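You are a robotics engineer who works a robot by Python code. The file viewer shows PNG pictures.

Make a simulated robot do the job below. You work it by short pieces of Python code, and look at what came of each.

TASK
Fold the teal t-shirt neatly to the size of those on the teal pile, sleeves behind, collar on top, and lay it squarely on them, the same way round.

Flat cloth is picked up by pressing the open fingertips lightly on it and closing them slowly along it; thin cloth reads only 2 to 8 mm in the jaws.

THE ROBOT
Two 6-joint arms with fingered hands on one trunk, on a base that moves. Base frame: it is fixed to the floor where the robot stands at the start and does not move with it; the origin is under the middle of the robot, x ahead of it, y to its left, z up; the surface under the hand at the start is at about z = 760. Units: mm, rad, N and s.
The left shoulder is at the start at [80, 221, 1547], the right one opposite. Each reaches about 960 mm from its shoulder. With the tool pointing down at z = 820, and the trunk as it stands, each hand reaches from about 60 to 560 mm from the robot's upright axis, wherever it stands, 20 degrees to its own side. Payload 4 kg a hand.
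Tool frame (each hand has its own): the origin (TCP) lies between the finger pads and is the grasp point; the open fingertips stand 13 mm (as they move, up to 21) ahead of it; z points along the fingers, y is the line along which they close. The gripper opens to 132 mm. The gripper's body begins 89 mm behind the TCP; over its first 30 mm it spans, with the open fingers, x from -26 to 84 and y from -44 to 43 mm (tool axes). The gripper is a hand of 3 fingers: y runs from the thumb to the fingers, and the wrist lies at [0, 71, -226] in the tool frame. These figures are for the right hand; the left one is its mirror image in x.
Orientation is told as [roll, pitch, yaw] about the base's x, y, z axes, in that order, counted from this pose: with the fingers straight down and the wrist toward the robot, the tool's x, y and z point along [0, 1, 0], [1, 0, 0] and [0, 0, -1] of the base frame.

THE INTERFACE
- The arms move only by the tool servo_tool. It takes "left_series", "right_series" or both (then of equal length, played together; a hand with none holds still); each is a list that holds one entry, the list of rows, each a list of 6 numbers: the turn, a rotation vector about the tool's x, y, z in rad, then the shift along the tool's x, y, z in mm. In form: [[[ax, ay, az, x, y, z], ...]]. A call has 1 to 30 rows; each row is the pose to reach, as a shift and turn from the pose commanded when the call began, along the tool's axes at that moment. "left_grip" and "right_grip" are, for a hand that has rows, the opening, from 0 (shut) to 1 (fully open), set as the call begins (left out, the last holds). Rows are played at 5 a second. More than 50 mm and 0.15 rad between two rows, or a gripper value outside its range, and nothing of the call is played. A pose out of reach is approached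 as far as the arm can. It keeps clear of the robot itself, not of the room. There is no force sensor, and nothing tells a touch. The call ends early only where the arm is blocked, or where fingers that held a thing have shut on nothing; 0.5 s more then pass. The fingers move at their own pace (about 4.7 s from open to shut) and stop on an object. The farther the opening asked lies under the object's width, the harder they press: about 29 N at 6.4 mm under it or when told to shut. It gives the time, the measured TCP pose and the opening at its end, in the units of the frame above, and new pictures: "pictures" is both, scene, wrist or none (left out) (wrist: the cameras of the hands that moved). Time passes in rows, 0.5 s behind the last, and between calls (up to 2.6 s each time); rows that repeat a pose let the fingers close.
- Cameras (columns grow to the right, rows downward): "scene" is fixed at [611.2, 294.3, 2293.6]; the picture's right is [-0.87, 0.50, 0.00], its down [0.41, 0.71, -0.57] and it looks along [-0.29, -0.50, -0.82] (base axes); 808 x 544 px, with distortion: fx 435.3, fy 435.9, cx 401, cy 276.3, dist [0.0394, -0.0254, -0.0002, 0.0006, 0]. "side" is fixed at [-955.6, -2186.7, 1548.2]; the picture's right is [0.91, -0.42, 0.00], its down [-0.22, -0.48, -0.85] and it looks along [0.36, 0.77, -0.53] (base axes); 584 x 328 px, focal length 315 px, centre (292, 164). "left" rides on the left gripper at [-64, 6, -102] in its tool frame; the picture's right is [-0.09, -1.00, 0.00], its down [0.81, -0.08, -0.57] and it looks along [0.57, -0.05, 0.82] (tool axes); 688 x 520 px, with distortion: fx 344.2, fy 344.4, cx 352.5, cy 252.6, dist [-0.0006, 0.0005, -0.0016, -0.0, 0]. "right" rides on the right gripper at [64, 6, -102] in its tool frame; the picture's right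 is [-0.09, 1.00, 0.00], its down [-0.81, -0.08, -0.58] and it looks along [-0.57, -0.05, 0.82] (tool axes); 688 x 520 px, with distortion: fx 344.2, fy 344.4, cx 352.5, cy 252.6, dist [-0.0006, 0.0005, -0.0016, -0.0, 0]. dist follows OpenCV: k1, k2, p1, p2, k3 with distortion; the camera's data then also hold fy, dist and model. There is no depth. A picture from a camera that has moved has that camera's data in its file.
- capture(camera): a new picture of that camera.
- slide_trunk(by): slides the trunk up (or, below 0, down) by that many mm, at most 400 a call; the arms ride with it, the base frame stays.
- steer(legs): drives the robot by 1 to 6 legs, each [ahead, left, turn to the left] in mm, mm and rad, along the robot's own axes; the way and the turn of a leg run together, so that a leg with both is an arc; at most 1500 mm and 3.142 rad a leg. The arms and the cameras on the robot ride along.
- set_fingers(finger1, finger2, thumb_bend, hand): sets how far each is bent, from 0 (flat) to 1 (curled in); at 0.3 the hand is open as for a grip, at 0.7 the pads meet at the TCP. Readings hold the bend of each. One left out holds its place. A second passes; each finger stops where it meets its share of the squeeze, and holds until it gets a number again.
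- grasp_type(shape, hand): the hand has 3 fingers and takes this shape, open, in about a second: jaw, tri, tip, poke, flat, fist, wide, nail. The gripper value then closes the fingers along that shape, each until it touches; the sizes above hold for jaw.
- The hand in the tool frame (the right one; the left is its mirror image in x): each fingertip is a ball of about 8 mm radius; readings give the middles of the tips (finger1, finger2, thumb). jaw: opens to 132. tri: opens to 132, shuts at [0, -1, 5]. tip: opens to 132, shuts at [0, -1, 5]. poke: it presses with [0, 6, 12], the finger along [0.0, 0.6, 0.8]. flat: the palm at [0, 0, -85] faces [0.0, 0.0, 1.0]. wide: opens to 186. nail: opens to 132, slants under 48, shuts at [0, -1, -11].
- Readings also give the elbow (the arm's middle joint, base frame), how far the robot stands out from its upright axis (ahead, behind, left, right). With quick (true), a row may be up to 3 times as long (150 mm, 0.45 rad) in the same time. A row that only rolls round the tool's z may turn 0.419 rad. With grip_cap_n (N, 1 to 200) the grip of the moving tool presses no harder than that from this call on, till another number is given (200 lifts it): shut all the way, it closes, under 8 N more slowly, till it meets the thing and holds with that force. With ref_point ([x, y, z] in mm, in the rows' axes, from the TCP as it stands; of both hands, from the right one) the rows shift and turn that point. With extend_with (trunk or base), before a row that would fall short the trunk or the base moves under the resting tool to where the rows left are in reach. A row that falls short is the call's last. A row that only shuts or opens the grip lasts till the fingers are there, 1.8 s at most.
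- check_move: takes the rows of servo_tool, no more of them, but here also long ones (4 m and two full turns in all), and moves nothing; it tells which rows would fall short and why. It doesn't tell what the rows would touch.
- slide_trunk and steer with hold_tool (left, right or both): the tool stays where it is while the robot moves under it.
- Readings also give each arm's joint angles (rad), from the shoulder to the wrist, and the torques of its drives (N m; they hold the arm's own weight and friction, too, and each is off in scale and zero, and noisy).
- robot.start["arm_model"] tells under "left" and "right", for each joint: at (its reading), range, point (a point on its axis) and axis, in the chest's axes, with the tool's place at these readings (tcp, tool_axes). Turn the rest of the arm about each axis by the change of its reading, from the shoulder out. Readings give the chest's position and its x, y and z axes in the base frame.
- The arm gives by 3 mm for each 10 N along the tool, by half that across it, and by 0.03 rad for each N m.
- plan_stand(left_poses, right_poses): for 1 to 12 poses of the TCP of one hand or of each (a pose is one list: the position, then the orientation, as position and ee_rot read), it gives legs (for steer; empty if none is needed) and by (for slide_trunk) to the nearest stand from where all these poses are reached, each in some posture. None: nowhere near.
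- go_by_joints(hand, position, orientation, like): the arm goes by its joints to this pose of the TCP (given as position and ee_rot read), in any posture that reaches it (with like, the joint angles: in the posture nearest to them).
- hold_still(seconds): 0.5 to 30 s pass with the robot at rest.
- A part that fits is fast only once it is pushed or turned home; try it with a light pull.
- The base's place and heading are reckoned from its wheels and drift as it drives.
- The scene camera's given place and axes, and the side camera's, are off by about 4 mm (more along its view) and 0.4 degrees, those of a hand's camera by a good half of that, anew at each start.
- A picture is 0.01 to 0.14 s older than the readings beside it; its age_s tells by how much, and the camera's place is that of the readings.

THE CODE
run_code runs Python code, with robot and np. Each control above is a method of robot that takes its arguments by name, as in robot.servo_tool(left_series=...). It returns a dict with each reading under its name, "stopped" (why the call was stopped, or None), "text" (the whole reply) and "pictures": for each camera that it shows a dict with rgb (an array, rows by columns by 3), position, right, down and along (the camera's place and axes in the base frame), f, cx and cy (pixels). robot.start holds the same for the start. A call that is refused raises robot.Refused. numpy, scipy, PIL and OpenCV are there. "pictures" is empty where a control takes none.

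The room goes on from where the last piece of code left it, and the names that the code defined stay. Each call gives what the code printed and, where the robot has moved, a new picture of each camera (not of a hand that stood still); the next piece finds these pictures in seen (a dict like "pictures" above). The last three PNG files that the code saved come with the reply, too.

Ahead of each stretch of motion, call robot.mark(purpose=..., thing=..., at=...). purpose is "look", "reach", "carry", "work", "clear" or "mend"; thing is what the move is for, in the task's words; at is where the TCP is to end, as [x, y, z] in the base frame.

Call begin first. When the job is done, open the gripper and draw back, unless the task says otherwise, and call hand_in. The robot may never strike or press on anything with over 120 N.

Request:
begin()

```text
The code runs in /workdir/runs/start0.
clock: 0.0
left_position: [442.4, 593.4, 958.2]
left_ee_rot: [0.0, 0.002, 0.0]
left_grip_width: 131.9
left_shape: jaw
left_bend: [0.3, 0.3, 0.3]
left_fingertips: [[-11.2, 73.6, 4.6], [12.0, 74.2, 5.7], [-0.1, -74.8, 4.0]]
left_joint angles: [0.714, 0.555, 0.0, 0.946, -0.483, -2.014, -0.808]
left_joint torques: [0.15, 22.96, 1.14, 5.64, -0.32, -0.49, 0.11]
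left_elbow: [254.0, 371.0, 1248.0]
right_position: [602.8, -372.7, 958.8]
right_ee_rot: [0.0, 0.0, 0.0]
right_grip_width: 131.9
right_shape: jaw
right_bend: [0.3, 0.3, 0.3]
right_fingertips: [[13.0, 73.5, 4.6], [-11.9, 73.9, 5.5], [0.3, -75.4, 4.3]]
right_joint angles: [0.253, 0.752, 0.0, 0.595, -0.178, -2.021, -0.274]
right_joint torques: [-0.54, 23.59, 1.92, 4.41, -0.09, -0.27, -0.03]
right_elbow: [355.0, -292.0, 1299.0]
trunk travel left (down, up): [-799.0, 41.0]
robot x, y, heading: [1.7, 1.1, -0.003]
stands out: [740.0, 290.0, 650.0, 420.0]
chest position: [4.8, 0.9, 1546.5]
chest axes: [[1.0, 0.0, -0.0031], [0.0, 1.0, -0.0006], [0.0031, 0.0006, 1.0]]
at 0 s; pictures: scene, right, left, side
```

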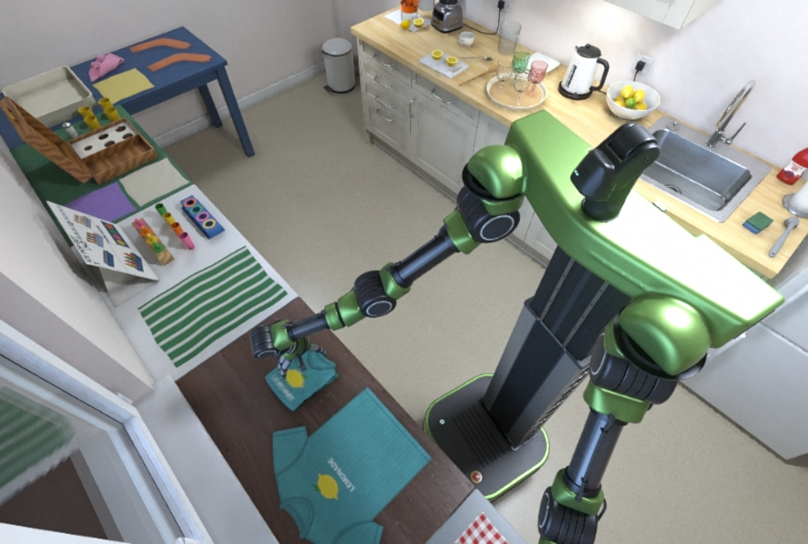

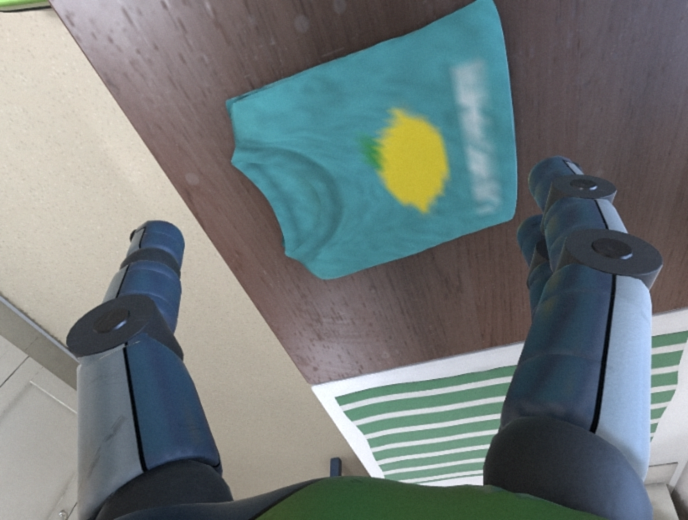

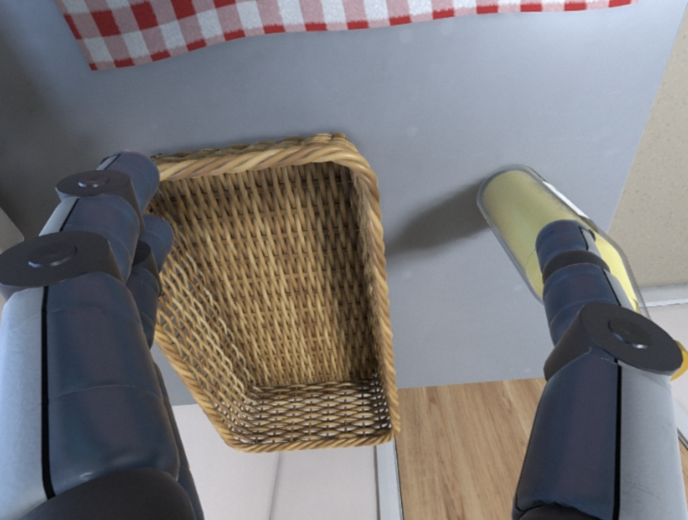

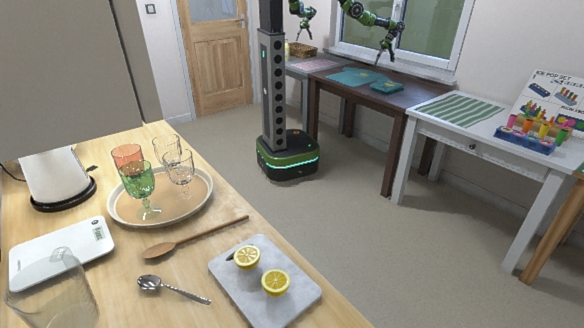

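```python
import cv2, json
from PIL import Image, ImageDraw
S=robot.start
print(S.keys())
for k,v in S['pictures'].items():
    print(k,{a:(b if a!='rgb' else b.shape) for a,b in v.items()})
print(S['arm_model'])
def proj(c,P):
    P=np.asarray(P,float); d=P-np.array(c['position'])
    x=d@np.array(c['right']); y=d@np.array(c['down']); z=d@np.array(c['along'])
    x=x/z;y=y/z
    if 'dist' in c and c['dist'] is not None:
        k1,k2,p1,p2,k3=c['dist']; r2=x*x+y*y
        rad=1+k1*r2+k2*r2**2+k3*r2**3
        x,y=x*rad+2*p1*x*y+p2*(r2+2*x*x), y*rad+p1*(r2+2*y*y)+2*p2*x*y
        bad=(r2>2.2)|(z<=0)
    else: bad=z<=0
    u=c['f']*x+c['cx']; v=c.get('fy',c['f'])*y+c['cy']
    return np.stack([np.where(bad,-1e4,u),np.where(bad,-1e4,v)],-1)
def ray(c,u,v):
    K=np.array([[c['f'],0,c['cx']],[0,c.get('fy',c['f']),c['cy']],[0,0,1.]])
    p=cv2.undistortPoints(np.array([[[u,v]]],float),K,np.array(c.get('dist') or [0,0,0,0,0],float))[0,0]
    d=p[0]*np.array(c['right'])+p[1]*np.array(c['down'])+np.array(c['along'])
    return d/np.linalg.norm(d)
def bp(c,u,v,z=760):
    d=ray(c,u,v);o=np.array(c['position']);return o+d*(z-o[2])/d[2]
def top(c,x0,x1,y0,y1,z=760,s=1.0,grid=50,name=None):
    # picture: up = +x, left=+y
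    xs=np.arange(x1,x0,-1/s); ys=np.arange(y1,y0,-1/s)
    X,Y=np.meshgrid(xs,ys,indexing='ij')
    uv=proj(c,np.stack([X,Y,np.full_like(X,z)],-1)).astype(np.float32)
    im=cv2.remap(c['rgb'],uv[...,0],uv[...,1],cv2.INTER_CUBIC)
    if grid:
        ov=im.copy()
        for x in range(int(np.ceil(x0/grid))*grid,int(x1),grid):
            r=int(round((x1-x)*s)); cv2.line(ov,(0,r),(im.shape[1],r),(255,255,255),1)
        for y in range(int(np.ceil(y0/grid))*grid,int(y1),grid):
            r=int(round((y1-y)*s)); cv2.line(ov,(r,0),(r,im.shape[0]),(255,255,255),1)
        im=cv2.addWeighted(im,0.8,ov,0.2,0)
        for x in range(int(np.ceil(x0/grid))*grid,int(x1),grid):
            cv2.putText(im,str(x),(2,int((x1-x)*s)-2),0,0.4,(255,255,0),1)
        for y in range(int(np.ceil(y0/grid))*grid,int(y1),grid):
            cv2.putText(im,str(y),(int((y1-y)*s)+2,12),0,0.4,(255,255,0),1)
    if name: Image.fromarray(im).save(name)
    return im
P0=S['pictures']
top(P0['scene'],250,1050,-600,500,s=1.2,name='t1.png')
top(P0['right'],350,850,-600,-100,z=775,s=2,name='t2.png')
Image.fromarray(P0['scene']['rgb'][300:544,160:520]).resize((1440,976),Image.LANCZOS).save('t3.png')
```

```text
dict_keys(['stopped', 'text', 'clock', 'left_position', 'left_ee_rot', 'left_grip_width', 'left_shape', 'left_bend', 'left_fingertips', 'left_joint angles', 'left_joint torques', 'left_elbow', 'right_position', 'right_ee_rot', 'right_grip_width', 'right_shape', 'right_bend', 'right_fingertips', 'right_joint angles', 'right_joint torques', 'right_elbow', 'trunk travel left (down, up)', 'robot x, y, heading', 'stands out', 'chest position', 'chest axes', 'pictures', 'arm_model'])
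scene {'position': array([ 611.2,  294.3, 2293.6]), 'right': array([-0.8673,  0.4978,  0.    ]), 'down': array([ 0.4073,  0.7096, -0.575 ]), 'along': array([-0.2862, -0.4987, -0.8182]), 'f': 435.3, 'cx': 401.0, 'cy': 276.3, 'fy': 435.9, 'dist': array([ 0.0394, -0.0254, -0.0002,  0.0006,  0.    ]), 'model': 'radial', 'age_s': 0.073, 'rgb': (544, 808, 3)}
right {'position': array([ 608.8, -308.1, 1060.9]), 'right': array([ 0.9956, -0.0936,  0.0011]), 'down': array([-0.0772, -0.8136,  0.5763]), 'along': array([-0.053 , -0.5738, -0.8172]), 'f': 344.2, 'cx': 352.5, 'cy': 252.6, 'fy': 344.4, 'dist': array([-0.0006,  0.0005, -0.0016, -0.    ,  0.    ]), 'model': 'radial', 'age_s': 0.039, 'rgb': (520, 688, 3)}
left {'position': array([ 447.9,  529.8, 1060.1]), 'right': array([-9.958e-01, -9.190e-02, -3.000e-04]), 'down': array([-0.0754,  0.8154,  0.574 ]), 'along': array([-0.0525,  0.5716, -0.8188]), 'f': 344.2, 'cx': 352.5, 'cy': 252.6, 'fy': 344.4, 'dist': array([-0.0006,  0.0005, -0.0016, -0.    ,  0.    ]), 'model': 'radial', 'age_s': 0.042, 'rgb': (520, 688, 3)}
side {'position': array([ -955.6, -2186.7,  1548.2]), 'right': array([ 0.9075, -0.42  ,  0.    ]), 'down': array([-0.2237, -0.4833, -0.8464]), 'along': array([ 0.3555,  0.7681, -0.5326]), 'f': 314.7, 'cx': 292.0, 'cy': 164.0, 'age_s': 0.096, 'rgb': (328, 584, 3)}
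{'left': {'at': [0.71349, 0.55467, 0.0, 0.94544, -0.48363, -2.01394, -0.80791], 'range': [[-1.8675, 1.8675], [-1.15192, 2.16421], [0.0, 0.0], [0.03491, 2.56563], [-2.86234, 2.86234], [-2.00713, 2.00713], [-3.00197, 3.00197]], 'point': [[74.8, 219.9, 104.1], [75.2, 220.0, 0.5], [120.3, 258.8, -95.0], [249.8, 370.5, -297.7], [330.5, 440.2, -343.0], [505.9, 592.0, -358.8], [461.2, 592.1, -412.7]], 'axis': [[-0.0031, -0.0006, 1.0], [0.6545, -0.7561, 0.0016], [0.0, 0.0, 0.0], [0.6545, -0.7561, 0.0016], [-0.7544, -0.6529, 0.068], [0.556, -0.6907, -0.4624], [0.6387, -0.001, 0.7695]], 'slides': [False, False, False, False, False, False, False], 'tcp': [436.4, 592.3, -584.8], 'tool_axes': [[0.0003, 1.0, 0.0011], [1.0, -0.0003, 0.0053], [0.0053, 0.0011, -1.0]]}, 'right': {'at': [0.2529, 0.75294, 0.0, 0.59498, -0.17872, -2.02127, -0.27402], 'range': [[-1.8675, 1.8675], [-1.15192, 2.16421], [0.0, 0.0], [0.03491, 2.56563], [-2.86234, 2.86234], [-2.00713, 2.00713], [-3.00197, 3.00197]], 'point': [[74.8, -221.8, 103.9], [75.2, -221.7, 0.3], [149.9, -240.9, -81.6], [351.0, -292.6, -246.6], [446.4, -317.2, -307.5], [666.2, -373.9, -358.2], [621.5, -373.9, -412.1]], 'axis': [[0.0031, 0.0006, -1.0], [-0.2502, -0.9682, -0.0013], [0.0, 0.0, 0.0], [-0.2502, -0.9682, -0.0013], [0.945, -0.2439, -0.2181], [-0.2087, -0.9627, 0.1722], [-0.6383, 0.0007, -0.7698]], 'slides': [False, False, False, False, False, False, False], 'tcp': [596.8, -373.8, -584.2], 'tool_axes': [[0.0004, 1.0, 0.0006], [1.0, -0.0004, 0.0058], [0.0058, 0.0006, -1.0]]}}
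at 0 s; pictures: t1.png, t2.png, t3.png
```

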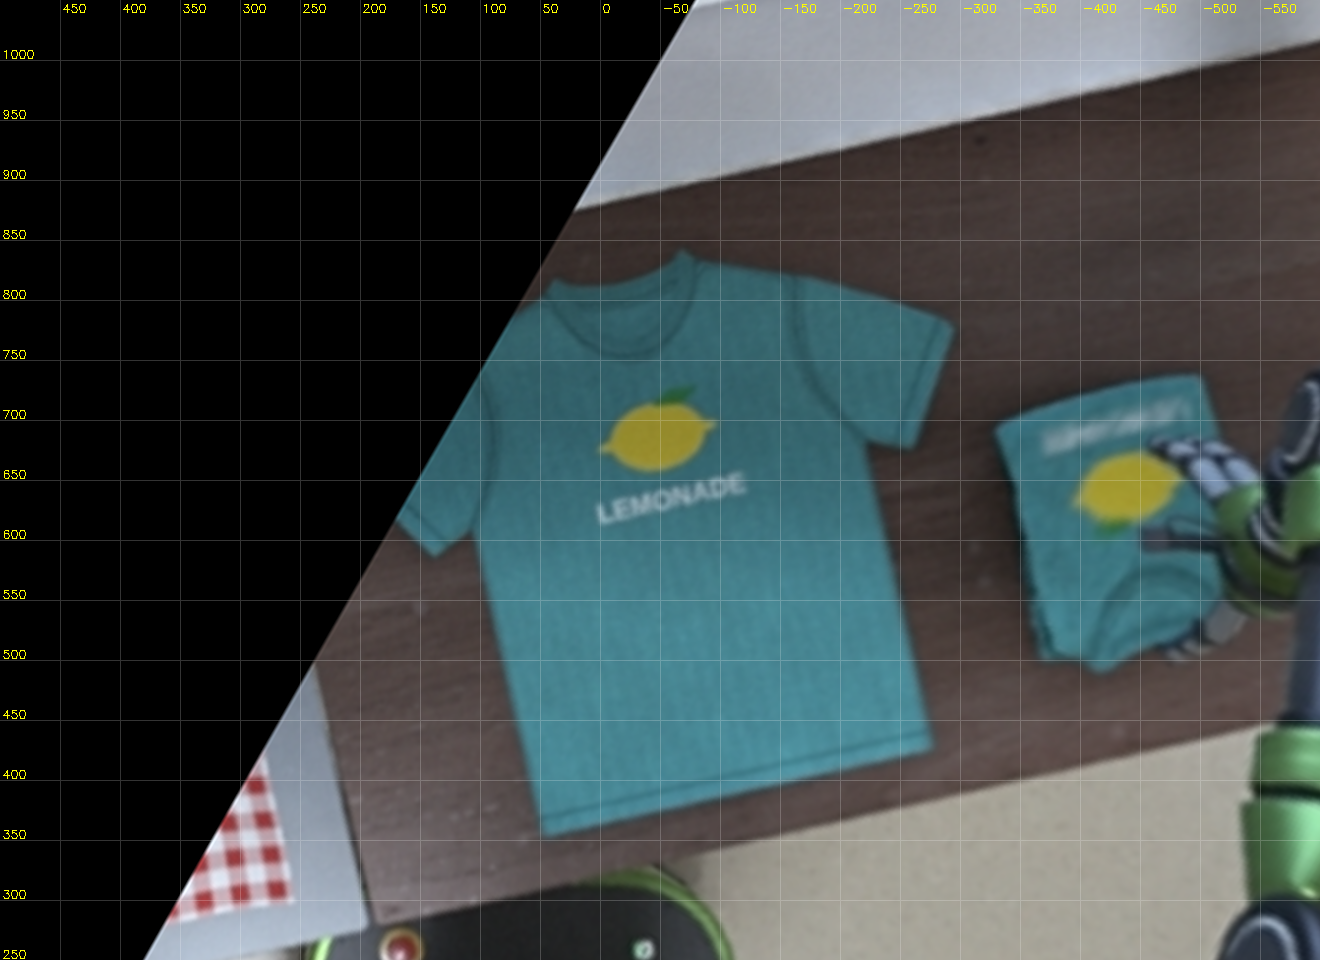

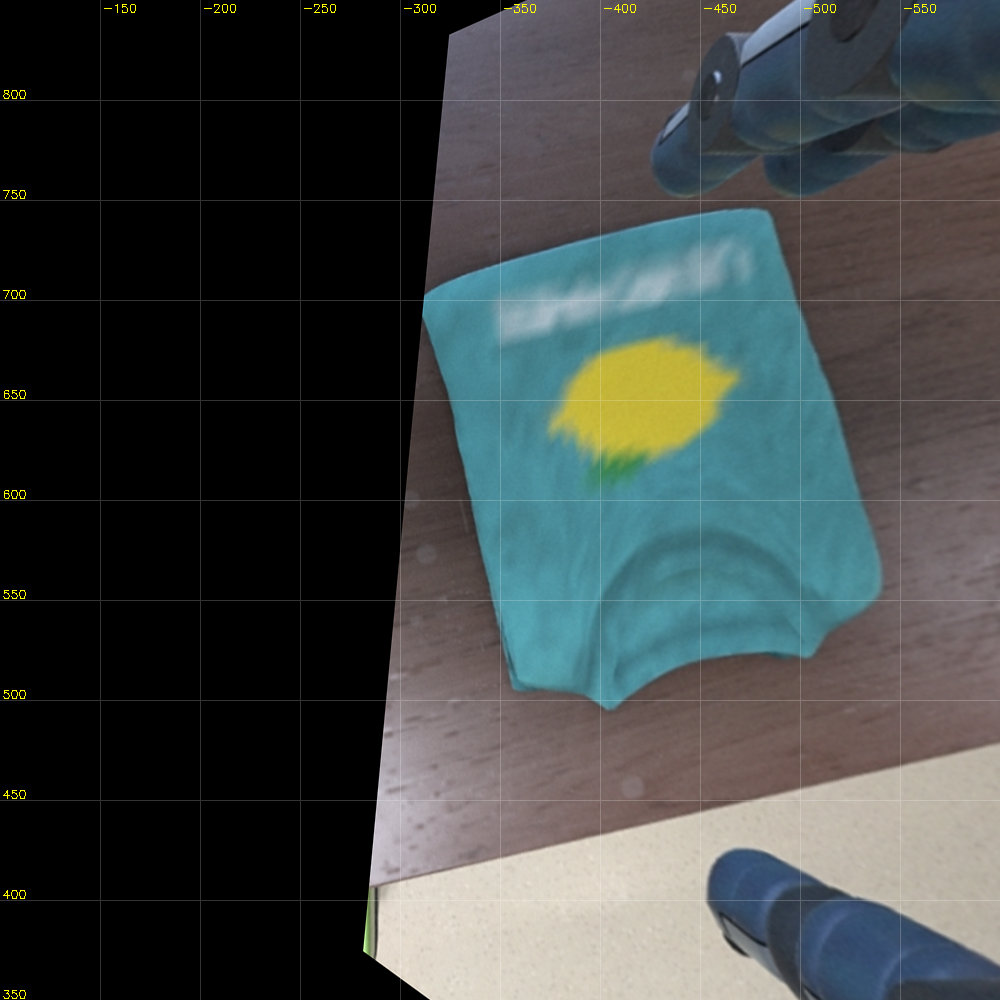

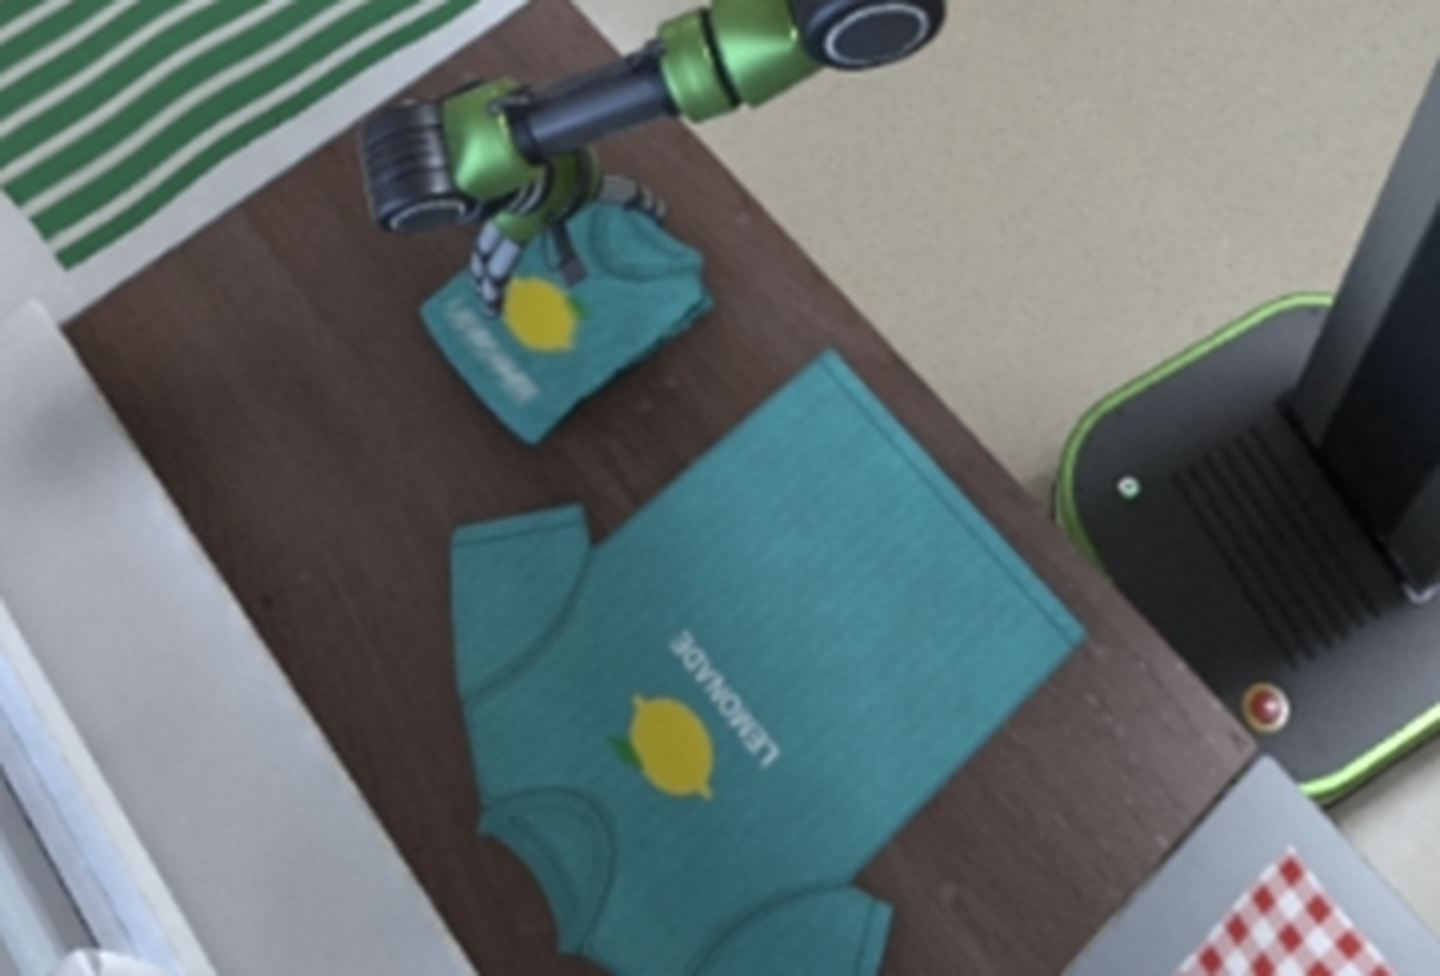

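```python
def ray(c,u,v):
    K=np.array([[c['f'],0,c['cx']],[0,c.get('fy',c['f']),c['cy']],[0,0,1.]])
    D=np.array(c['dist'],float) if 'dist' in c else np.zeros(5)
    p=cv2.undistortPoints(np.array([[[u,v]]],float),K,D)[0,0]
    d=p[0]*np.array(c['right'])+p[1]*np.array(c['down'])+np.array(c['along'])
    return d/np.linalg.norm(d)
def tri(obs):
    A=np.zeros((3,3));b=np.zeros(3)
    for c,u,v in obs:
        d=ray(c,u,v);M=np.eye(3)-np.outer(d,d);A+=M;b+=M@c['position']
    p=np.linalg.solve(A,b)
    return p,[float(np.linalg.norm(np.cross(p-c['position'],ray(c,u,v)))) for c,u,v in obs]
TH=np.radians(12.3)
U=np.array([np.cos(TH),np.sin(TH),0]);V=np.array([-np.sin(TH),np.cos(TH),0]);Z=np.array([0,0,1.])
def W(u,v,z): return u*U+v*V+z*Z
def T(p): p=np.asarray(p,float);return np.array([p@U,p@V,p[2]])
def topt(c,u0,u1,v0,v1,z=760,s=1.0,grid=50,name=None):
    us=np.arange(u1,u0,-1/s); vs=np.arange(v1,v0,-1/s)
    A,B=np.meshgrid(us,vs,indexing='ij')
    uv=proj(c,A[...,None]*U+B[...,None]*V+z*Z).astype(np.float32)
    im=cv2.remap(c['rgb'],uv[...,0],uv[...,1],cv2.INTER_CUBIC)
    if grid:
        ov=im.copy()
        for x in range(int(np.ceil(u0/grid))*grid,int(u1),grid):
            r=int(round((u1-x)*s)); cv2.line(ov,(0,r),(im.shape[1],r),(255,255,255),1)
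        for y in range(int(np.ceil(v0/grid))*grid,int(v1),grid):
            r=int(round((v1-y)*s)); cv2.line(ov,(r,0),(r,im.shape[0]),(255,255,255),1)
        im=cv2.addWeighted(im,0.8,ov,0.2,0)
        for x in range(int(np.ceil(u0/grid))*grid,int(u1),grid):
            cv2.putText(im,str(x),(2,int((u1-x)*s)-2),0,0.4,(255,255,0),1)
        for y in range(int(np.ceil(v0/grid))*grid,int(v1),grid):
            cv2.putText(im,str(y),(int((v1-y)*s)+2,12),0,0.4,(255,255,0),1)
    if name: Image.fromarray(im).save(name)
    return im
topt(P0['scene'],250,1000,-850,250,s=1.3,name='t1.png')
Image.fromarray(P0['side']['rgb'][0:190,240:480]).resize((1440,1140),Image.LANCZOS).save('t2.png')
# bottle
c=P0['left']
b=bp(c,512,200,760);print('bottle base',b,T(b))
for z in range(850,1050,25): print(z,proj(c,[b[0],b[1],z]))
```

```text
bottle base [281.5877224  663.84883118 760.        ] [416.54401092 588.62382133 760.        ]
850 [557.55187821 254.07128102]
875 [575.2113542  275.03000338]
900 [596.20256127 299.93266732]
925 [621.56896585 330.00916835]
950 [652.84405578 367.06254427]
975 [692.38308995 413.85174633]
1000 [744.01890197 474.83994139]
1025 [-10000. -10000.]
at 0 s; pictures: t1.png, t2.png
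```

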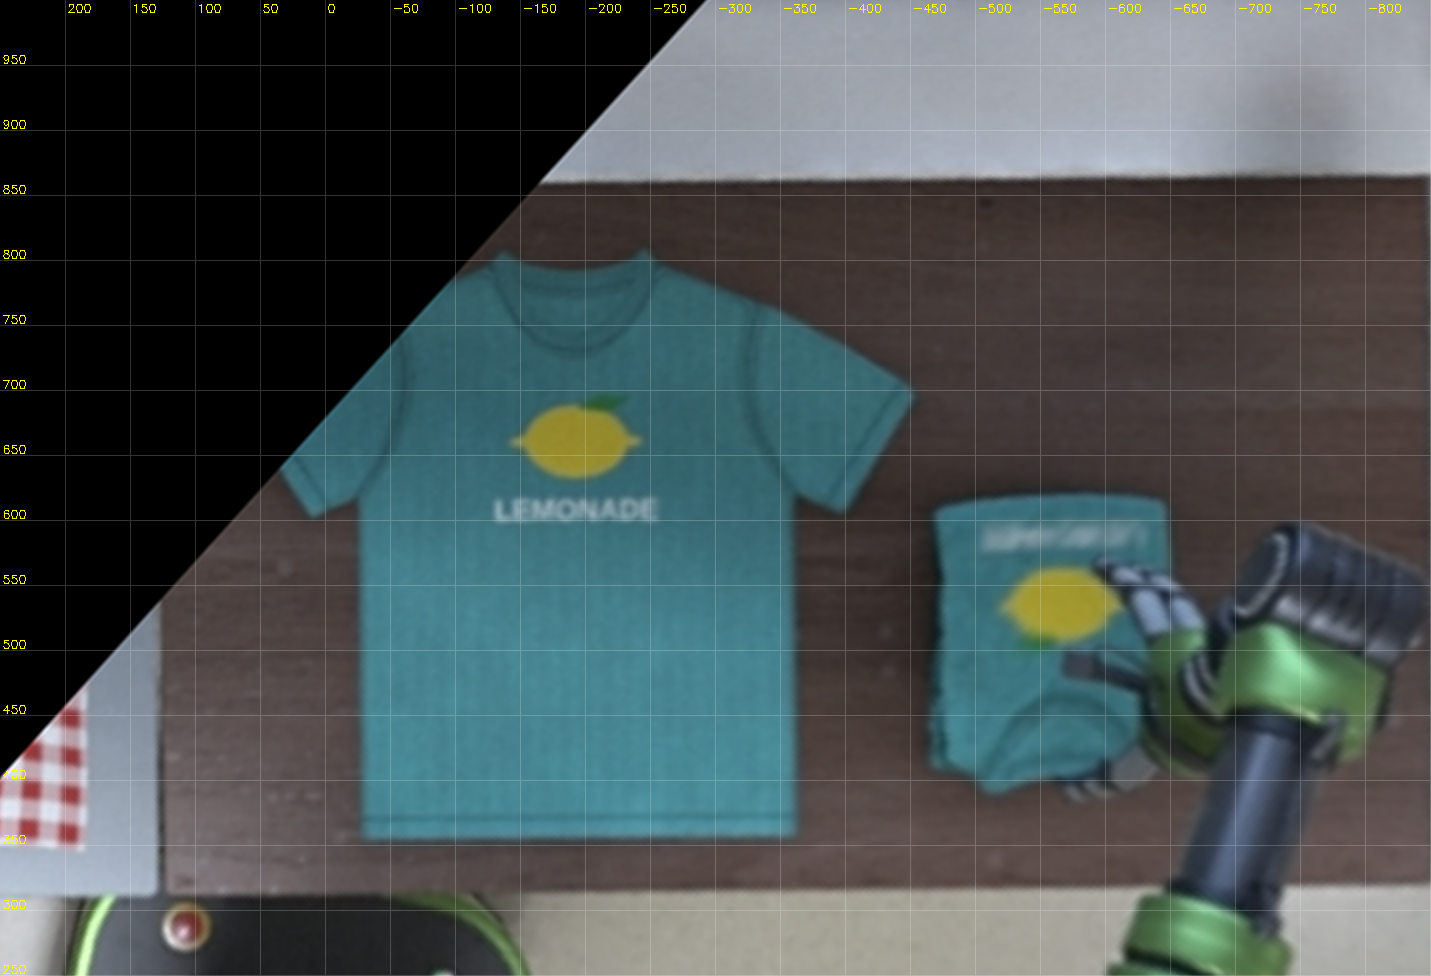

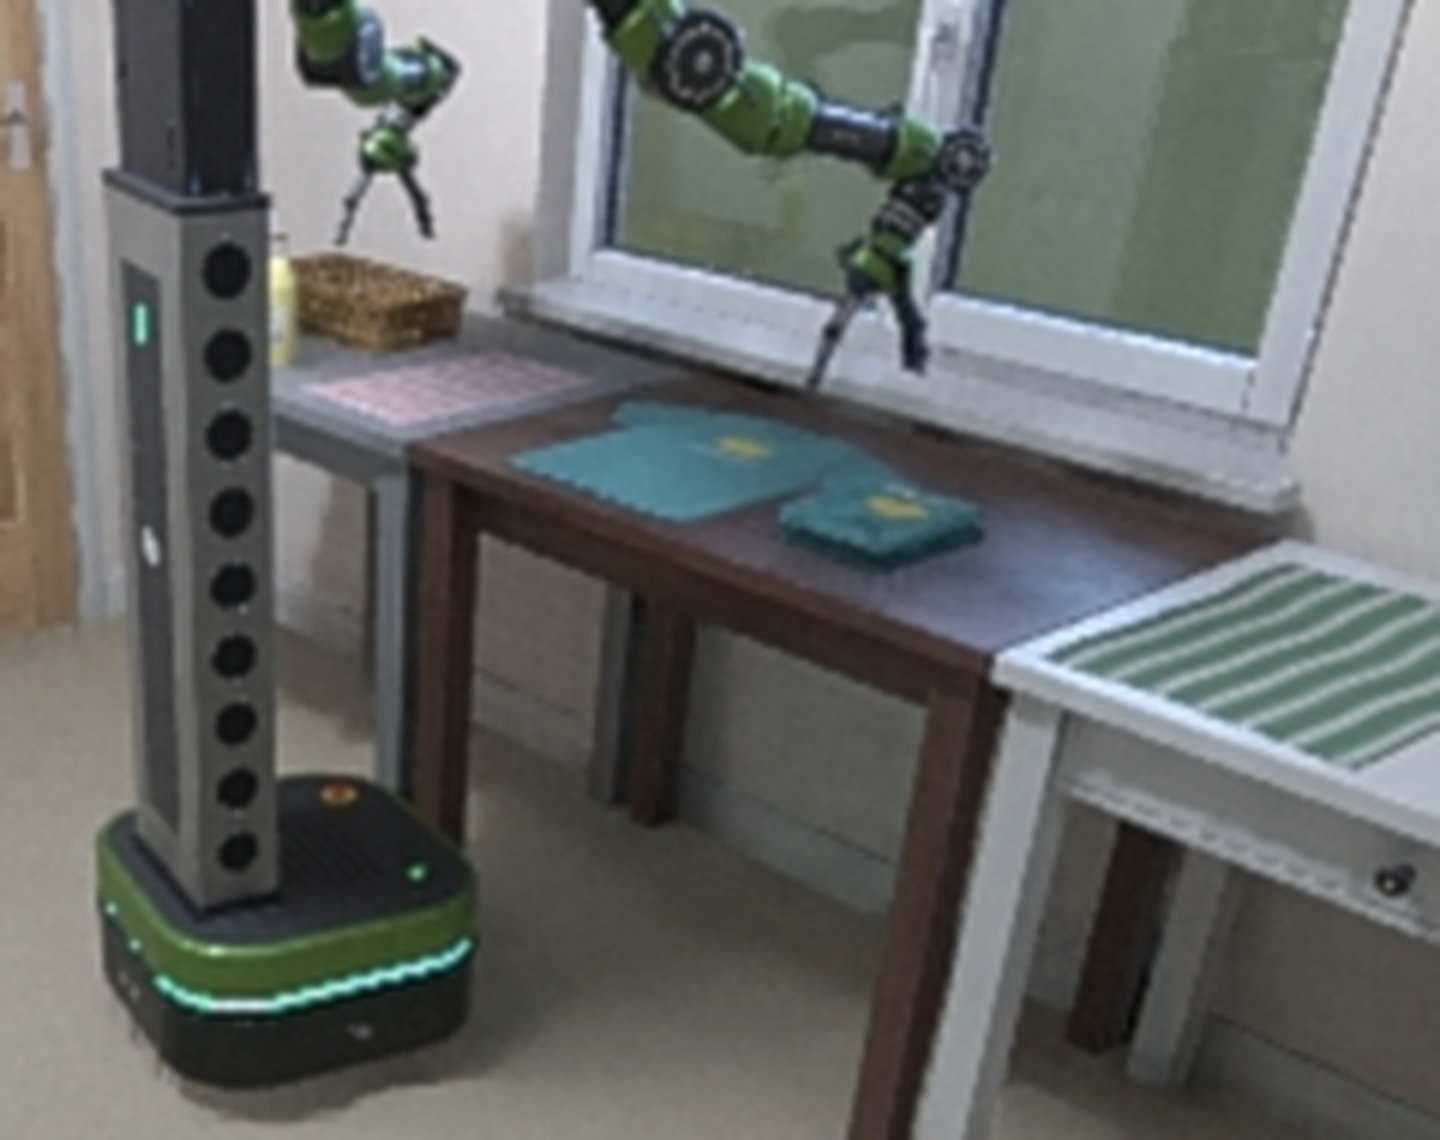

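```python
sc=P0['scene'];rc=P0['right'];sd=P0['side']
def s3(x,y): return (160+(x+0.5)/4-0.5,300+(y+0.5)/4-0.5)
def d6(x,y): return (240+(x+0.5)/6-0.5,(y+0.5)/6-0.5)
def cen(c,box):
    x0,y0,x1,y1=box;im=c['rgb'][y0:y1,x0:x1].astype(int)
    m=(im[...,0]>im[...,2]+50)&(im[...,1]>im[...,2]+40)&(im[...,0]>120)&(im[...,0]>im[...,1]-10)
    yy,xx=np.nonzero(m);return xx.mean()+x0,yy.mean()+y0
a=cen(sc,(283,368,308,392));b=cen(rc,(360,90,470,230));print(a,b)
p,e=tri([(sc,*a),(rc,*b)]);print('lemon pile',T(p),e)
for nm,a,b in [('farleft',s3(532,443),(492,0)),('farright',s3(420,308),(514,218)),('collar L',s3(702,258),(231,160)),('near left',s3(712,300),(226,101))]:
    p,e=tri([(sc,*a),(rc,*b)]);print(nm,T(p),e)
# table corner
p,e=tri([(sc,297,297),(rc,312,386)]);print('table corner',T(p),e)
p,e=tri([(sc,297,297),(sd,*d6(992,655))]);print('table corner',T(p),e)
p,e=tri([(sc,*s3(35,300)),(sd,*d6(1275,490))]);print('sill corner',T(p),e)
p,e=tri([(sc,*s3(1085,635)),(sd,*d6(505,460))]);print('hem L',T(p),e)
p,e=tri([(sc,*s3(830,348)),(sd,*d6(690,522))]);print('hem R',T(p),e)
for a in [(424,425),(428,407),(470,380),(492,374),(548,440),(545,470),(490,498),(483,401),(515,447),(545,425)]:
    print(a,[bp(sc,*a,z).round() for z in (200,250)])
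topt(sc,330,680,-720,-380,z=800,s=2.5,name='t1.png');topt(rc,330,680,-720,-380,z=800,s=2.5,name='t2.png')
```

```text
(np.float64(294.2112676056338), np.float64(378.09859154929575)) (np.float64(413.1869613259669), np.float64(160.79381215469613))
lemon pile [ 542.9523256  -515.97201719  859.7027272 ] [3.240268564382703, 3.2402685643826326]
farleft [ 609.25232416 -451.44390789  807.46295718] [0.5613945041697904, 0.5613945041696868]
farright [ 616.37338453 -617.88247882  801.65953736] [4.628361156625106, 4.62836115662492]
collar L [ 394.36251056 -502.83056236  768.94756545] [2.399673283453864, 2.399673283453819]
near left [ 416.46347722 -458.41330616  779.81710526] [4.326130783859965, 4.32613078386005]
table corner [ 325.09318808 -864.2769049   745.06924486] [0.57509381930156, 0.5750938193014719]
table corner [ 330.8071613  -850.62898908  768.33743992] [2.164178208505678, 2.1641782085056835]
sill corner [ 863.02286803 -842.1017527   841.81019325] [8.198898592768952, 8.198898592768684]
hem L [364.43328898 -30.12350307 778.90872343] [4.345252206594857, 4.345252206594874]
hem R [ 368.45195699 -362.38765427  777.84947598] [10.507574819870772, 10.507574819870422]
(424, 425) [array([ 212., -184.,  200.]), array([ 221., -172.,  250.])]
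(428, 407) [array([ 150., -247.,  200.]), array([ 161., -234.,  250.])]
(470, 380) [array([-105., -258.,  200.]), array([ -88., -245.,  250.])]
(492, 374) [array([-220., -229.,  200.]), array([-200., -216.,  250.])]
(548, 440) [array([-250.,  157.,  200.]), array([-230.,  160.,  250.])]
(545, 470) [array([-153.,  249.,  200.]), array([-135.,  250.,  250.])]
(490, 498) [array([127., 218., 200.]), array([138., 220., 250.])]
(483, 401) [array([ -98., -139.,  200.]), array([ -81., -129.,  250.])]
(515, 447) [array([-99., 106., 200.]), array([-82., 111., 250.])]
(545, 425) [array([-284.,   98.,  200.]), array([-262.,  102.,  250.])]
at 0 s; pictures: t1.png, t2.png
```

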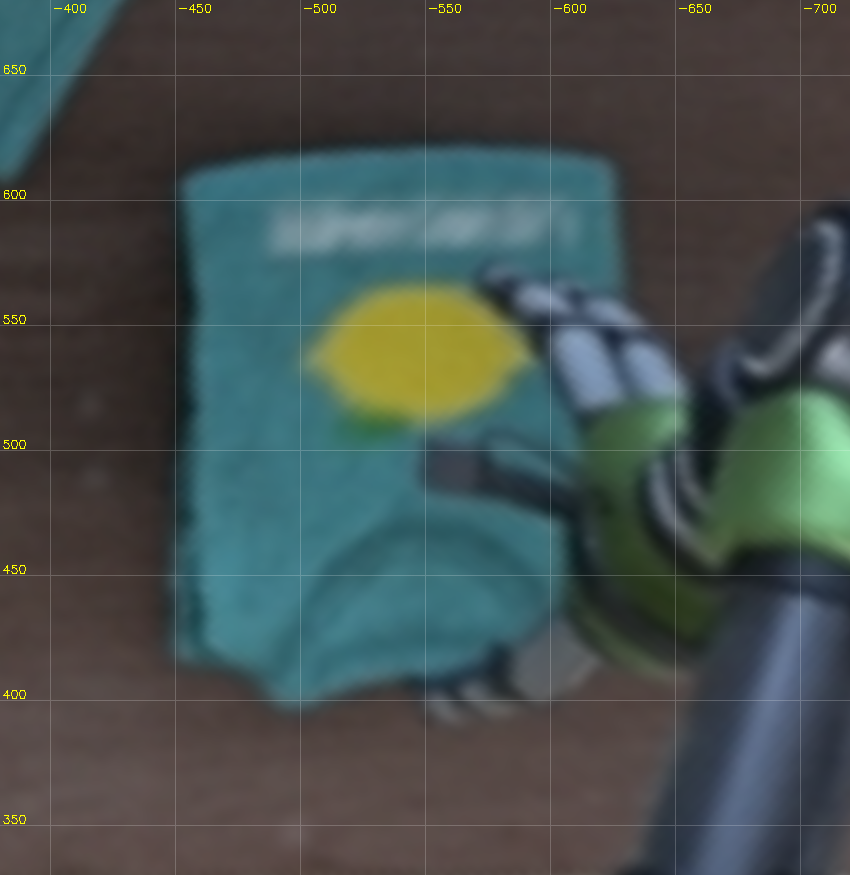

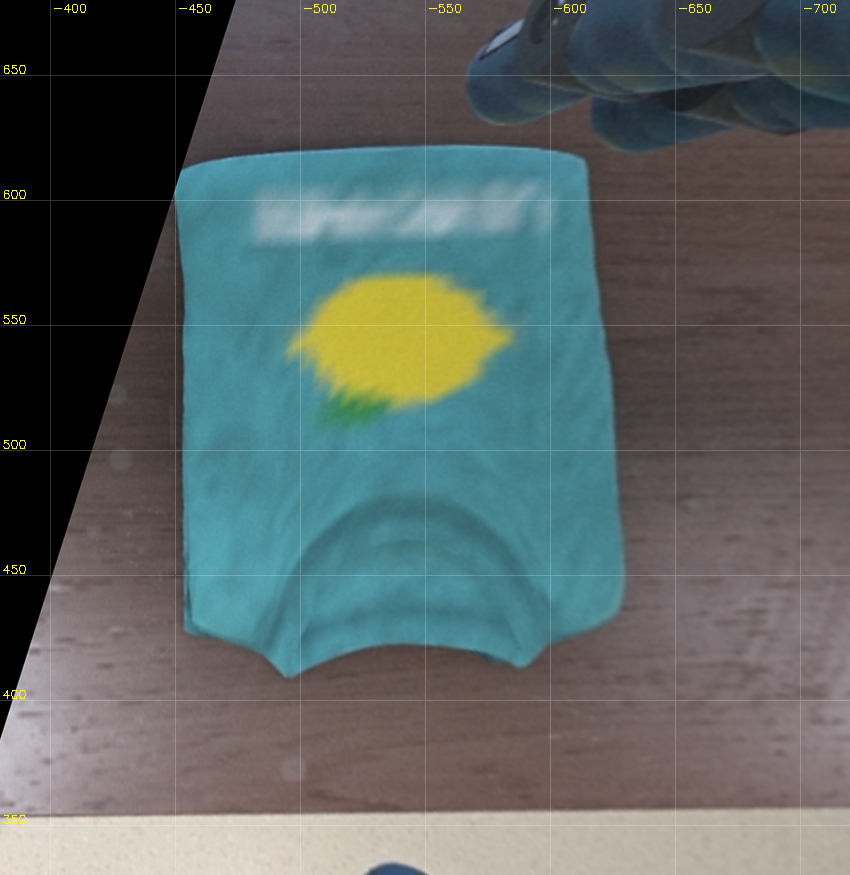

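```python
from scipy.spatial.transform import Rotation as Rot, Slerp
from scipy.optimize import least_squares
AM=S['arm_model']
R0=np.array([[0,1,0],[1,0,0],[0,0,-1.]]).T
def rpy2R(r): return Rot.from_euler('xyz',r).as_matrix()@R0
def R2rpy(R): return Rot.from_matrix(R@R0.T).as_euler('xyz')
JI=[0,1,3,4,5,6]
def rod(a,t):
    K=np.array([[0,-a[2],a[1]],[a[2],0,-a[0]],[-a[1],a[0],0]]);return np.eye(3)+np.sin(t)*K+(1-np.cos(t))*K@K
MD={}
for h in ('left','right'):
    m=AM[h]
    MD[h]=dict(at=np.array(m['at'])[JI],rg=np.array(m['range'])[JI],pt=np.array(m['point'])[JI],ax=np.array([np.array(m['axis'][i])/np.linalg.norm(m['axis'][i]) for i in JI]),tcp=np.array(m['tcp']),R=Rot.from_matrix(np.array(m['tool_axes']).T).as_matrix())
def fk(h,q,full=False):
    m=MD[h];R=np.eye(3);t=np.zeros(3);pts=[];axs=[]
    for i in range(6):
        pts.append(R@m['pt'][i]+t);axs.append(R@m['ax'][i])
        Ri=rod(m['ax'][i],q[i]-m['at'][i]);ti=m['pt'][i]-Ri@m['pt'][i]
        t=R@ti+t;R=R@Ri
    p=R@m['tcp']+t;Rt=R@m['R']
    return (p,Rt,np.array(pts),np.array(axs)) if full else (p,Rt)
def ik(h,p,R,q0,it=60):
    m=MD[h];q=np.array(q0,float)
    for k in range(it):
        pp,RR,pts,axs=fk(h,q,True)
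        e=np.r_[(p-pp)/300,Rot.from_matrix(R@RR.T).as_rotvec()]
        if np.linalg.norm(e)<1e-4:break
        J=np.vstack([np.cross(axs,pp-pts).T/300,axs.T])
        dq=J.T@np.linalg.solve(J@J.T+1e-4*np.eye(6),e)
        n=np.abs(dq).max()
        if n>0.4:dq*=0.4/n
        q=np.clip(q+dq,m['rg'][:,0]-0.015,m['rg'][:,1]+0.015)
    pp,RR=fk(h,q)
    return q,np.linalg.norm(np.r_[(p-pp),300*Rot.from_matrix(R@RR.T).as_rotvec()])
def margin(h,q): m=MD[h];return np.minimum(q-m['rg'][:,0],m['rg'][:,1]-q)
# orientation in table frame: yaw about z, after tilts about tool axes
def Rz(a):return rod(Z,np.radians(a))
def Rx(a):return rod(np.array([1.,0,0]),np.radians(a))
def Ry(a):return rod(np.array([0,1.,0]),np.radians(a))
rng=np.random.default_rng(0)
def allik(h,p,R,n=14):
    sols=[];m=MD[h]
    for k in range(n):
        q0=m['at'].copy()
        if k: q0=np.r_[rng.uniform(-.5,.8),rng.uniform(0,1.2),rng.uniform(.5,1.8),rng.uniform(-2.8,2.8),rng.uniform(-2,2),rng.uniform(-3,3)]
        q,e=ik(h,p,R,q0,40)
        if e<1 and not any(np.abs(q-s).max()<0.1 for s in sols): sols.append(q)
    return sols
np.set_printoptions(precision=2,suppress=True,linewidth=160)
# robot square with the table, chest at (cu,cv,cz)
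for h in ('right',):
  for dx in (200,400,600):
    for dy in (-150,0,100):
      for yaw in (-90,0,90):
        for dz in (-785,-420):
          s=allik(h,np.array([dx,dy,dz]),Rz(yaw)@R0,10)
          print(h,dx,dy,dz,yaw,[q.round(2).tolist() for q in s])
```

```text
right 200 -150 -785 -90 [[-0.01, -0.5, 1.52, 0.78, -1.15, 1.2], [-0.0, -0.5, 1.52, -2.36, 1.15, -1.95]]
right 200 -150 -420 -90 []
right 200 -150 -785 0 [[-0.35, -0.31, 1.4, 0.23, -1.76, 0.32]]
right 200 -150 -420 0 []
right 200 -150 -785 90 [[-0.86, -0.36, 1.43, -0.43, -1.64, -0.62], [-0.86, -0.36, 1.43, 2.71, 1.64, 2.52]]
right 200 -150 -420 90 []
right 200 0 -785 -90 [[-0.89, -0.34, 1.42, 0.74, -0.65, 1.95], [-0.89, -0.34, 1.42, -2.4, 0.65, -1.19]]
right 200 0 -420 -90 [[-0.88, -0.38, 2.57, 0.42, -1.61, 2.6], [-0.88, -0.38, 2.57, -2.72, 1.61, -0.54]]
right 200 0 -785 0 [[-0.85, -0.09, 1.21, 0.51, -1.62, 0.74], [-0.85, -0.09, 1.21, -2.63, 1.62, -2.4]]
right 200 0 -420 0 []
right 200 0 -785 90 [[-1.17, -0.03, 1.15, -0.26, -1.77, -0.37]]
right 200 0 -420 90 []
right 200 100 -785 -90 [[-1.11, -0.13, 1.25, 0.58, -0.55, 2.28], [-1.11, -0.13, 1.25, -2.56, 0.55, -0.87]]
right 200 100 -420 -90 [[-1.11, -0.13, 2.37, 0.29, -1.59, 2.79], [-1.11, -0.13, 2.37, -2.85, 1.59, -0.35]]
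right 200 100 -785 0 [[-1.03, 0.15, 0.93, 0.59, -1.5, 0.86], [-1.03, 0.15, 0.93, -2.56, 1.5, -2.28]]
right 200 100 -420 0 []
right 200 100 -785 90 [[-1.27, 0.27, 0.75, -0.19, -1.7, -0.26]]
right 200 100 -420 90 []
right 400 -150 -785 -90 [[-0.0, -0.01, 1.13, 0.75, -1.23, 1.27], [-0.0, -0.01, 1.13, -2.39, 1.23, -1.87]]
right 400 -150 -420 -90 []
right 400 -150 -785 0 [[-0.18, 0.23, 0.81, 0.12, -1.74, 0.16]]
right 400 -150 -420 0 []
right 400 -150 -785 90 [[-0.41, 0.07, 1.02, -0.63, -1.45, -0.96], [-0.41, 0.07, 1.02, 2.51, 1.45, 2.18]]
right 400 -150 -420 90 []
right 400 0 -785 -90 [[-0.44, 0.09, 1.01, 0.81, -0.94, 1.57], [-0.44, 0.09, 1.01, -2.33, 0.94, -1.58]]
right 400 0 -420 -90 [[-0.44, 0.06, 2.15, 0.65, -1.82, 2.3], [-0.44, 0.06, 2.15, -2.5, 1.82, -0.84]]
right 400 0 -785 0 [[-0.51, 0.54, 0.3, 0.32, -1.47, 0.37], [-0.51, 0.54, 0.3, -2.82, 1.47, -2.77]]
right 400 0 -420 0 []
right 400 0 -785 90 [[-0.73, 0.39, 0.56, -0.5, -1.48, -0.65], [-0.73, 0.39, 0.56, 2.64, 1.48, 2.49]]
right 400 0 -420 90 []
right 400 100 -785 -90 [[-0.66, 0.27, 0.76, 0.84, -0.75, 1.68], [-0.66, 0.27, 0.76, -2.3, 0.75, -1.47]]
right 400 100 -420 -90 [[-0.66, 0.19, 1.99, 0.54, -1.69, 2.43], [-0.66, 0.19, 1.99, -2.6, 1.69, -0.71]]
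right 400 100 -785 0 []
right 400 100 -420 0 []
right 400 100 -785 90 []
right 400 100 -420 90 []
right 600 -150 -785 -90 []
right 600 -150 -420 -90 [[-0.0, 0.47, 1.58, 0.76, -1.93, 1.89], [-0.0, 0.47, 1.58, -2.39, 1.93, -1.25]]
right 600 -150 -785 0 []
right 600 -150 -420 0 []
right 600 -150 -785 90 []
right 600 -150 -420 90 []
right 600 0 -785 -90 []
right 600 0 -420 -90 [[-0.28, 0.52, 1.49, 0.68, -1.74, 2.06]]
right 600 0 -785 0 []
right 600 0 -420 0 []
right 600 0 -785 90 []
right 600 0 -420 90 []
right 600 100 -785 -90 []
right 600 100 -420 -90 [[-0.45, 0.62, 1.32, 0.62, -1.59, 2.14], [-0.45, 0.62, 1.32, -2.52, 1.59, -1.0]]
right 600 100 -785 0 []
right 600 100 -420 0 []
right 600 100 -785 90 []
right 600 100 -420 90 []
at 0 s; pictures: none, as the robot has not moved
```

```python
def Rt(h,tilt=0,fwd=0,yaw=None):
    # table frame. tilt>0: fingers point to the left (+v); fwd>0: fingers point away (+u)
    if yaw is None: yaw=-90 if h=='right' else 90
    return Ry(-fwd)@Rx(tilt)@Rz(yaw)@R0
print(Rt('right',30)[:,2],Rt('right',0,30)[:,2])
def track(h,poses,c,q0=None):
    q=np.array([0,.3,1.2,.75,-1.4,1.5]) if h=='right' else np.array([0,.3,1.2,.75,-1.4,1.5])
    if q0 is not None:q=q0
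    out=[]
    for p,R in poses:
        q,e=ik(h,np.array(p,float)-c,R,q,40);out.append((q.copy(),e))
    return out
print(allik('left',np.array([400,0,-600.]),Rt('left')),allik('right',np.array([400,0,-600.]),Rt('right')))
def score(h,poses,c):
    o=track(h,poses,np.array(c,float))
    return min((min(margin(h,q).min(),abs(q[4])-0.2,q[2]-0.3) if e<1 else -e/100) for q,e in o)
def seq(h,u0,u1):
    return [((u0,-102,778),Rt(h)),((u0,-50,950),Rt(h)),((u1,30,1125),Rt(h)),((u1,-150,980),Rt(h,25)),((u1,-350,790),Rt(h,45))]
res=[]
for near,far in (('left','right'),('right','left')):
  for cu in (60,120,180):
    for cv in (-120,-180,-240,-300):
      for cz in (1450,1500,1550,1585):
        a=score(near,seq(near,375,345),(cu,cv,cz));b=score(far,seq(far,765,735),(cu,cv,cz))
        res.append((min(a,b),near,cu,cv,cz,a,b))
res.sort(reverse=True)
for r in res[:14]:print(r)
```

```text
[ 0.    0.5  -0.87] [ 0.5   0.   -0.87]
[array([-0.43, -0.07,  1.75,  0.64, -1.39,  1.98]), array([-0.43, -0.07,  1.75, -2.5 ,  1.39, -1.16])] [array([-0.44, -0.07,  1.75,  0.63, -1.39,  1.99]), array([-0.44, -0.07,  1.75, -2.51,  1.39, -1.16])]
(np.float64(-0.8564989465116024), 'right', 180, -300, 1500, np.float64(0.005741804467923384), np.float64(-0.8564989465116024))
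(np.float64(-0.8703324555199126), 'right', 120, -300, 1450, np.float64(0.08021446597702253), np.float64(-0.8703324555199126))
(np.float64(-0.9447719189181906), 'right', 180, -240, 1450, np.float64(-0.822305438531542), np.float64(-0.9447719189181906))
(np.float64(-1.0198846395455141), 'right', 180, -240, 1500, np.float64(-0.42175744307755814), np.float64(-1.0198846395455141))
(np.float64(-1.0379657472573576), 'right', 180, -300, 1550, np.float64(0.020932839482405985), np.float64(-1.0379657472573576))
(np.float64(-1.1001398362174033), 'left', 120, -120, 1450, np.float64(-1.1001398362174033), np.float64(-0.8987846637739072))
(np.float64(-1.1251230650263617), 'right', 120, -300, 1500, np.float64(0.10311546299494889), np.float64(-1.1251230650263617))
(np.float64(-1.1489864831748031), 'right', 180, -300, 1450, np.float64(-0.008698096300946201), np.float64(-1.1489864831748031))
(np.float64(-1.1567728679553246), 'right', 120, -240, 1450, np.float64(-0.05324086293712514), np.float64(-1.1567728679553246))
(np.float64(-1.1591809745157116), 'left', 180, -180, 1550, np.float64(-0.7938645125635452), np.float64(-1.1591809745157116))
(np.float64(-1.189060274212758), 'left', 120, -180, 1500, np.float64(-1.189060274212758), np.float64(-1.1135610089714845))
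(np.float64(-1.2177961878357868), 'right', 60, -300, 1450, np.float64(0.16912704148927737), np.float64(-1.2177961878357868))
(np.float64(-1.2742604045920762), 'right', 60, -240, 1450, np.float64(0.0817563850388714), np.float64(-1.2742604045920762))
(np.float64(-1.2787158732854176), 'left', 120, -120, 1500, np.float64(-0.6976516183980417), np.float64(-1.2787158732854176))
at 0 s; pictures: none, as the robot has not moved
```

```python
# analytic-ish: fast feasibility by numeric IK from few seeds
def best(h,p,R):
    b=-9
    for q0 in ([0,.3,1.2,.75,-1.4,1.5],[-.3,.3,1.2,-.5,-1.4,-.7],[0,.3,1.2,1.5,-.8,1.0]):
        q,e=ik(h,np.array(p,float),R,q0,25)
        if e<1: b=max(b,min(margin(h,q).min(),q[2]-0.2)); break
    return b
for name,R in [('yaw-90',Rt('right')),('yaw-90 fwd25',Rt('right',0,25)),('yaw-90 tilt+40',Rt('right',40)),('yaw-90 tilt-40',Rt('right',-40)),('yaw+90',Rt('right',yaw=90)),('yaw+90 tilt+40',Rt('right',40,yaw=90))]:
    print(name)
    for dz in (-780,-650,-450):
        print(' dz',dz,' cols dy=-250,-125,0,125,250')
        for dx in (200,400,600,700):
            print('   dx',dx,' '.join('%5.2f'%b if b>-9 else '  -  ' for b in [best('right',(dx,dy,dz),R) for dy in (-250,-125,0,125,250)]))
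```

```text
yaw-90
 dz -780  cols dy=-250,-125,0,125,250
   dx 200  0.45  0.65  0.80  0.65  0.54
   dx 400  0.59  0.82  0.84  0.50   -  
   dx 600   -     -     -     -     -  
   dx 700   -     -     -     -     -  
 dz -650  cols dy=-250,-125,0,125,250
   dx 200  0.15  0.49  0.62  0.40  0.26
   dx 400  0.27  0.51  0.74  0.89  0.78
   dx 600  0.48  0.62  0.58   -     -  
   dx 700   -     -     -     -     -  
 dz -450  cols dy=-250,-125,0,125,250
   dx 200   -     -    0.06  0.21  0.12
   dx 400   -    0.06  0.26  0.42  0.48
   dx 600  0.03  0.17  0.33  0.52  0.52
   dx 700  0.21  0.32  0.49  0.16   -  
yaw-90 fwd25
 dz -780  cols dy=-250,-125,0,125,250
   dx 200  0.41  0.51   -     -     -  
   dx 400  0.82  0.92  0.98  0.70   -  
   dx 600   -    0.17   -     -     -  
   dx 700   -     -     -     -     -  
 dz -650  cols dy=-250,-125,0,125,250
   dx 200  0.12  0.29 -0.01   -     -  
   dx 400  0.56  0.75  0.84  0.84  0.58
   dx 600  0.70  0.90  0.99  0.71   -  
   dx 700  0.50  0.57  0.39   -     -  
 dz -450  cols dy=-250,-125,0,125,250
   dx 200   -     -    0.04  0.16  0.12
   dx 400  0.15  0.18  0.28  0.51  0.54
   dx 600  0.29  0.46  0.62  0.77  0.89
   dx 700  0.41  0.54  0.70  0.88  0.39
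yaw-90 tilt+40
 dz -780  cols dy=-250,-125,0,125,250
   dx 200   -    0.14  0.68  0.68  0.18
   dx 400   -     -     -     -     -  
   dx 600   -     -     -     -     -  
   dx 700   -     -     -     -     -  
 dz -650  cols dy=-250,-125,0,125,250
   dx 200   -     -    0.60  0.75  0.72
   dx 400   -    0.21  0.56  0.89  0.74
   dx 600   -     -     -     -     -  
   dx 700   -     -     -     -     -  
 dz -450  cols dy=-250,-125,0,125,250
   dx 200   -     -    0.21  0.31  0.53
   dx 400   -    0.10  0.46  0.67  0.87
   dx 600  0.03  0.23  0.46  0.69  0.74
   dx 700   -    0.31  0.45  0.17   -  
yaw-90 tilt-40
 dz -780  cols dy=-250,-125,0,125,250
   dx 200  0.69  0.44  0.24   -     -  
   dx 400  0.89  0.72  0.09   -     -  
   dx 600   -     -     -     -     -  
   dx 700   -     -     -     -     -  
 dz -650  cols dy=-250,-125,0,125,250
   dx 200  0.53  0.44  0.24  0.14  0.08
   dx 400  0.49  0.49  0.54  0.50   -  
   dx 600  0.67  0.43   -     -     -  
   dx 700   -     -     -     -     -  
 dz -450  cols dy=-250,-125,0,125,250
   dx 200   -     -     -     -    0.08
   dx 400   -     -     -    0.09  0.36
   dx 600  0.06  0.11  0.23 -0.03   -  
   dx 700  0.28  0.37   -     -     -  
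yaw+90
 dz -780  cols dy=-250,-125,0,125,250
   dx 200  0.65  0.32  0.22  0.34   -  
   dx 400  0.69  0.51  0.42   -     -  
   dx 600   -     -     -     -     -  
   dx 700   -     -     -     -     -  
 dz -650  cols dy=-250,-125,0,125,250
   dx 200  0.38   -     -     -    0.04
   dx 400  0.38  0.16  0.05  0.09   -  
   dx 600  0.54  0.45   -     -     -  
   dx 700   -     -     -     -     -  
 dz -450  cols dy=-250,-125,0,125,250
   dx 200   -     -     -     -     -  
   dx 400   -     -     -     -     -  
   dx 600  0.09   -     -    0.03   -  
   dx 700  0.25  0.18   -     -     -  
yaw+90 tilt+40
 dz -780  cols dy=-250,-125,0,125,250
   dx 200  0.66  0.65  0.78  0.75  0.60
   dx 400  0.84  0.90  0.83  0.52   -  
   dx 600   -     -     -     -     -  
   dx 700   -     -     -     -     -  
 dz -650  cols dy=-250,-125,0,125,250
   dx 200  0.59  0.49  0.58  0.50  0.50
   dx 400  0.49  0.49  0.49  0.51  0.61
   dx 600  0.60  0.66  0.58   -     -  
   dx 700   -     -     -     -     -  
 dz -450  cols dy=-250,-125,0,125,250
   dx 200 -0.01   -     -     -     -  
   dx 400   -     -     -     -    0.02
   dx 600  0.08  0.06  0.08  0.17  0.35
   dx 700  0.31  0.27  0.32  0.29   -
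at 0 s; pictures: none, as the robot has not moved
```

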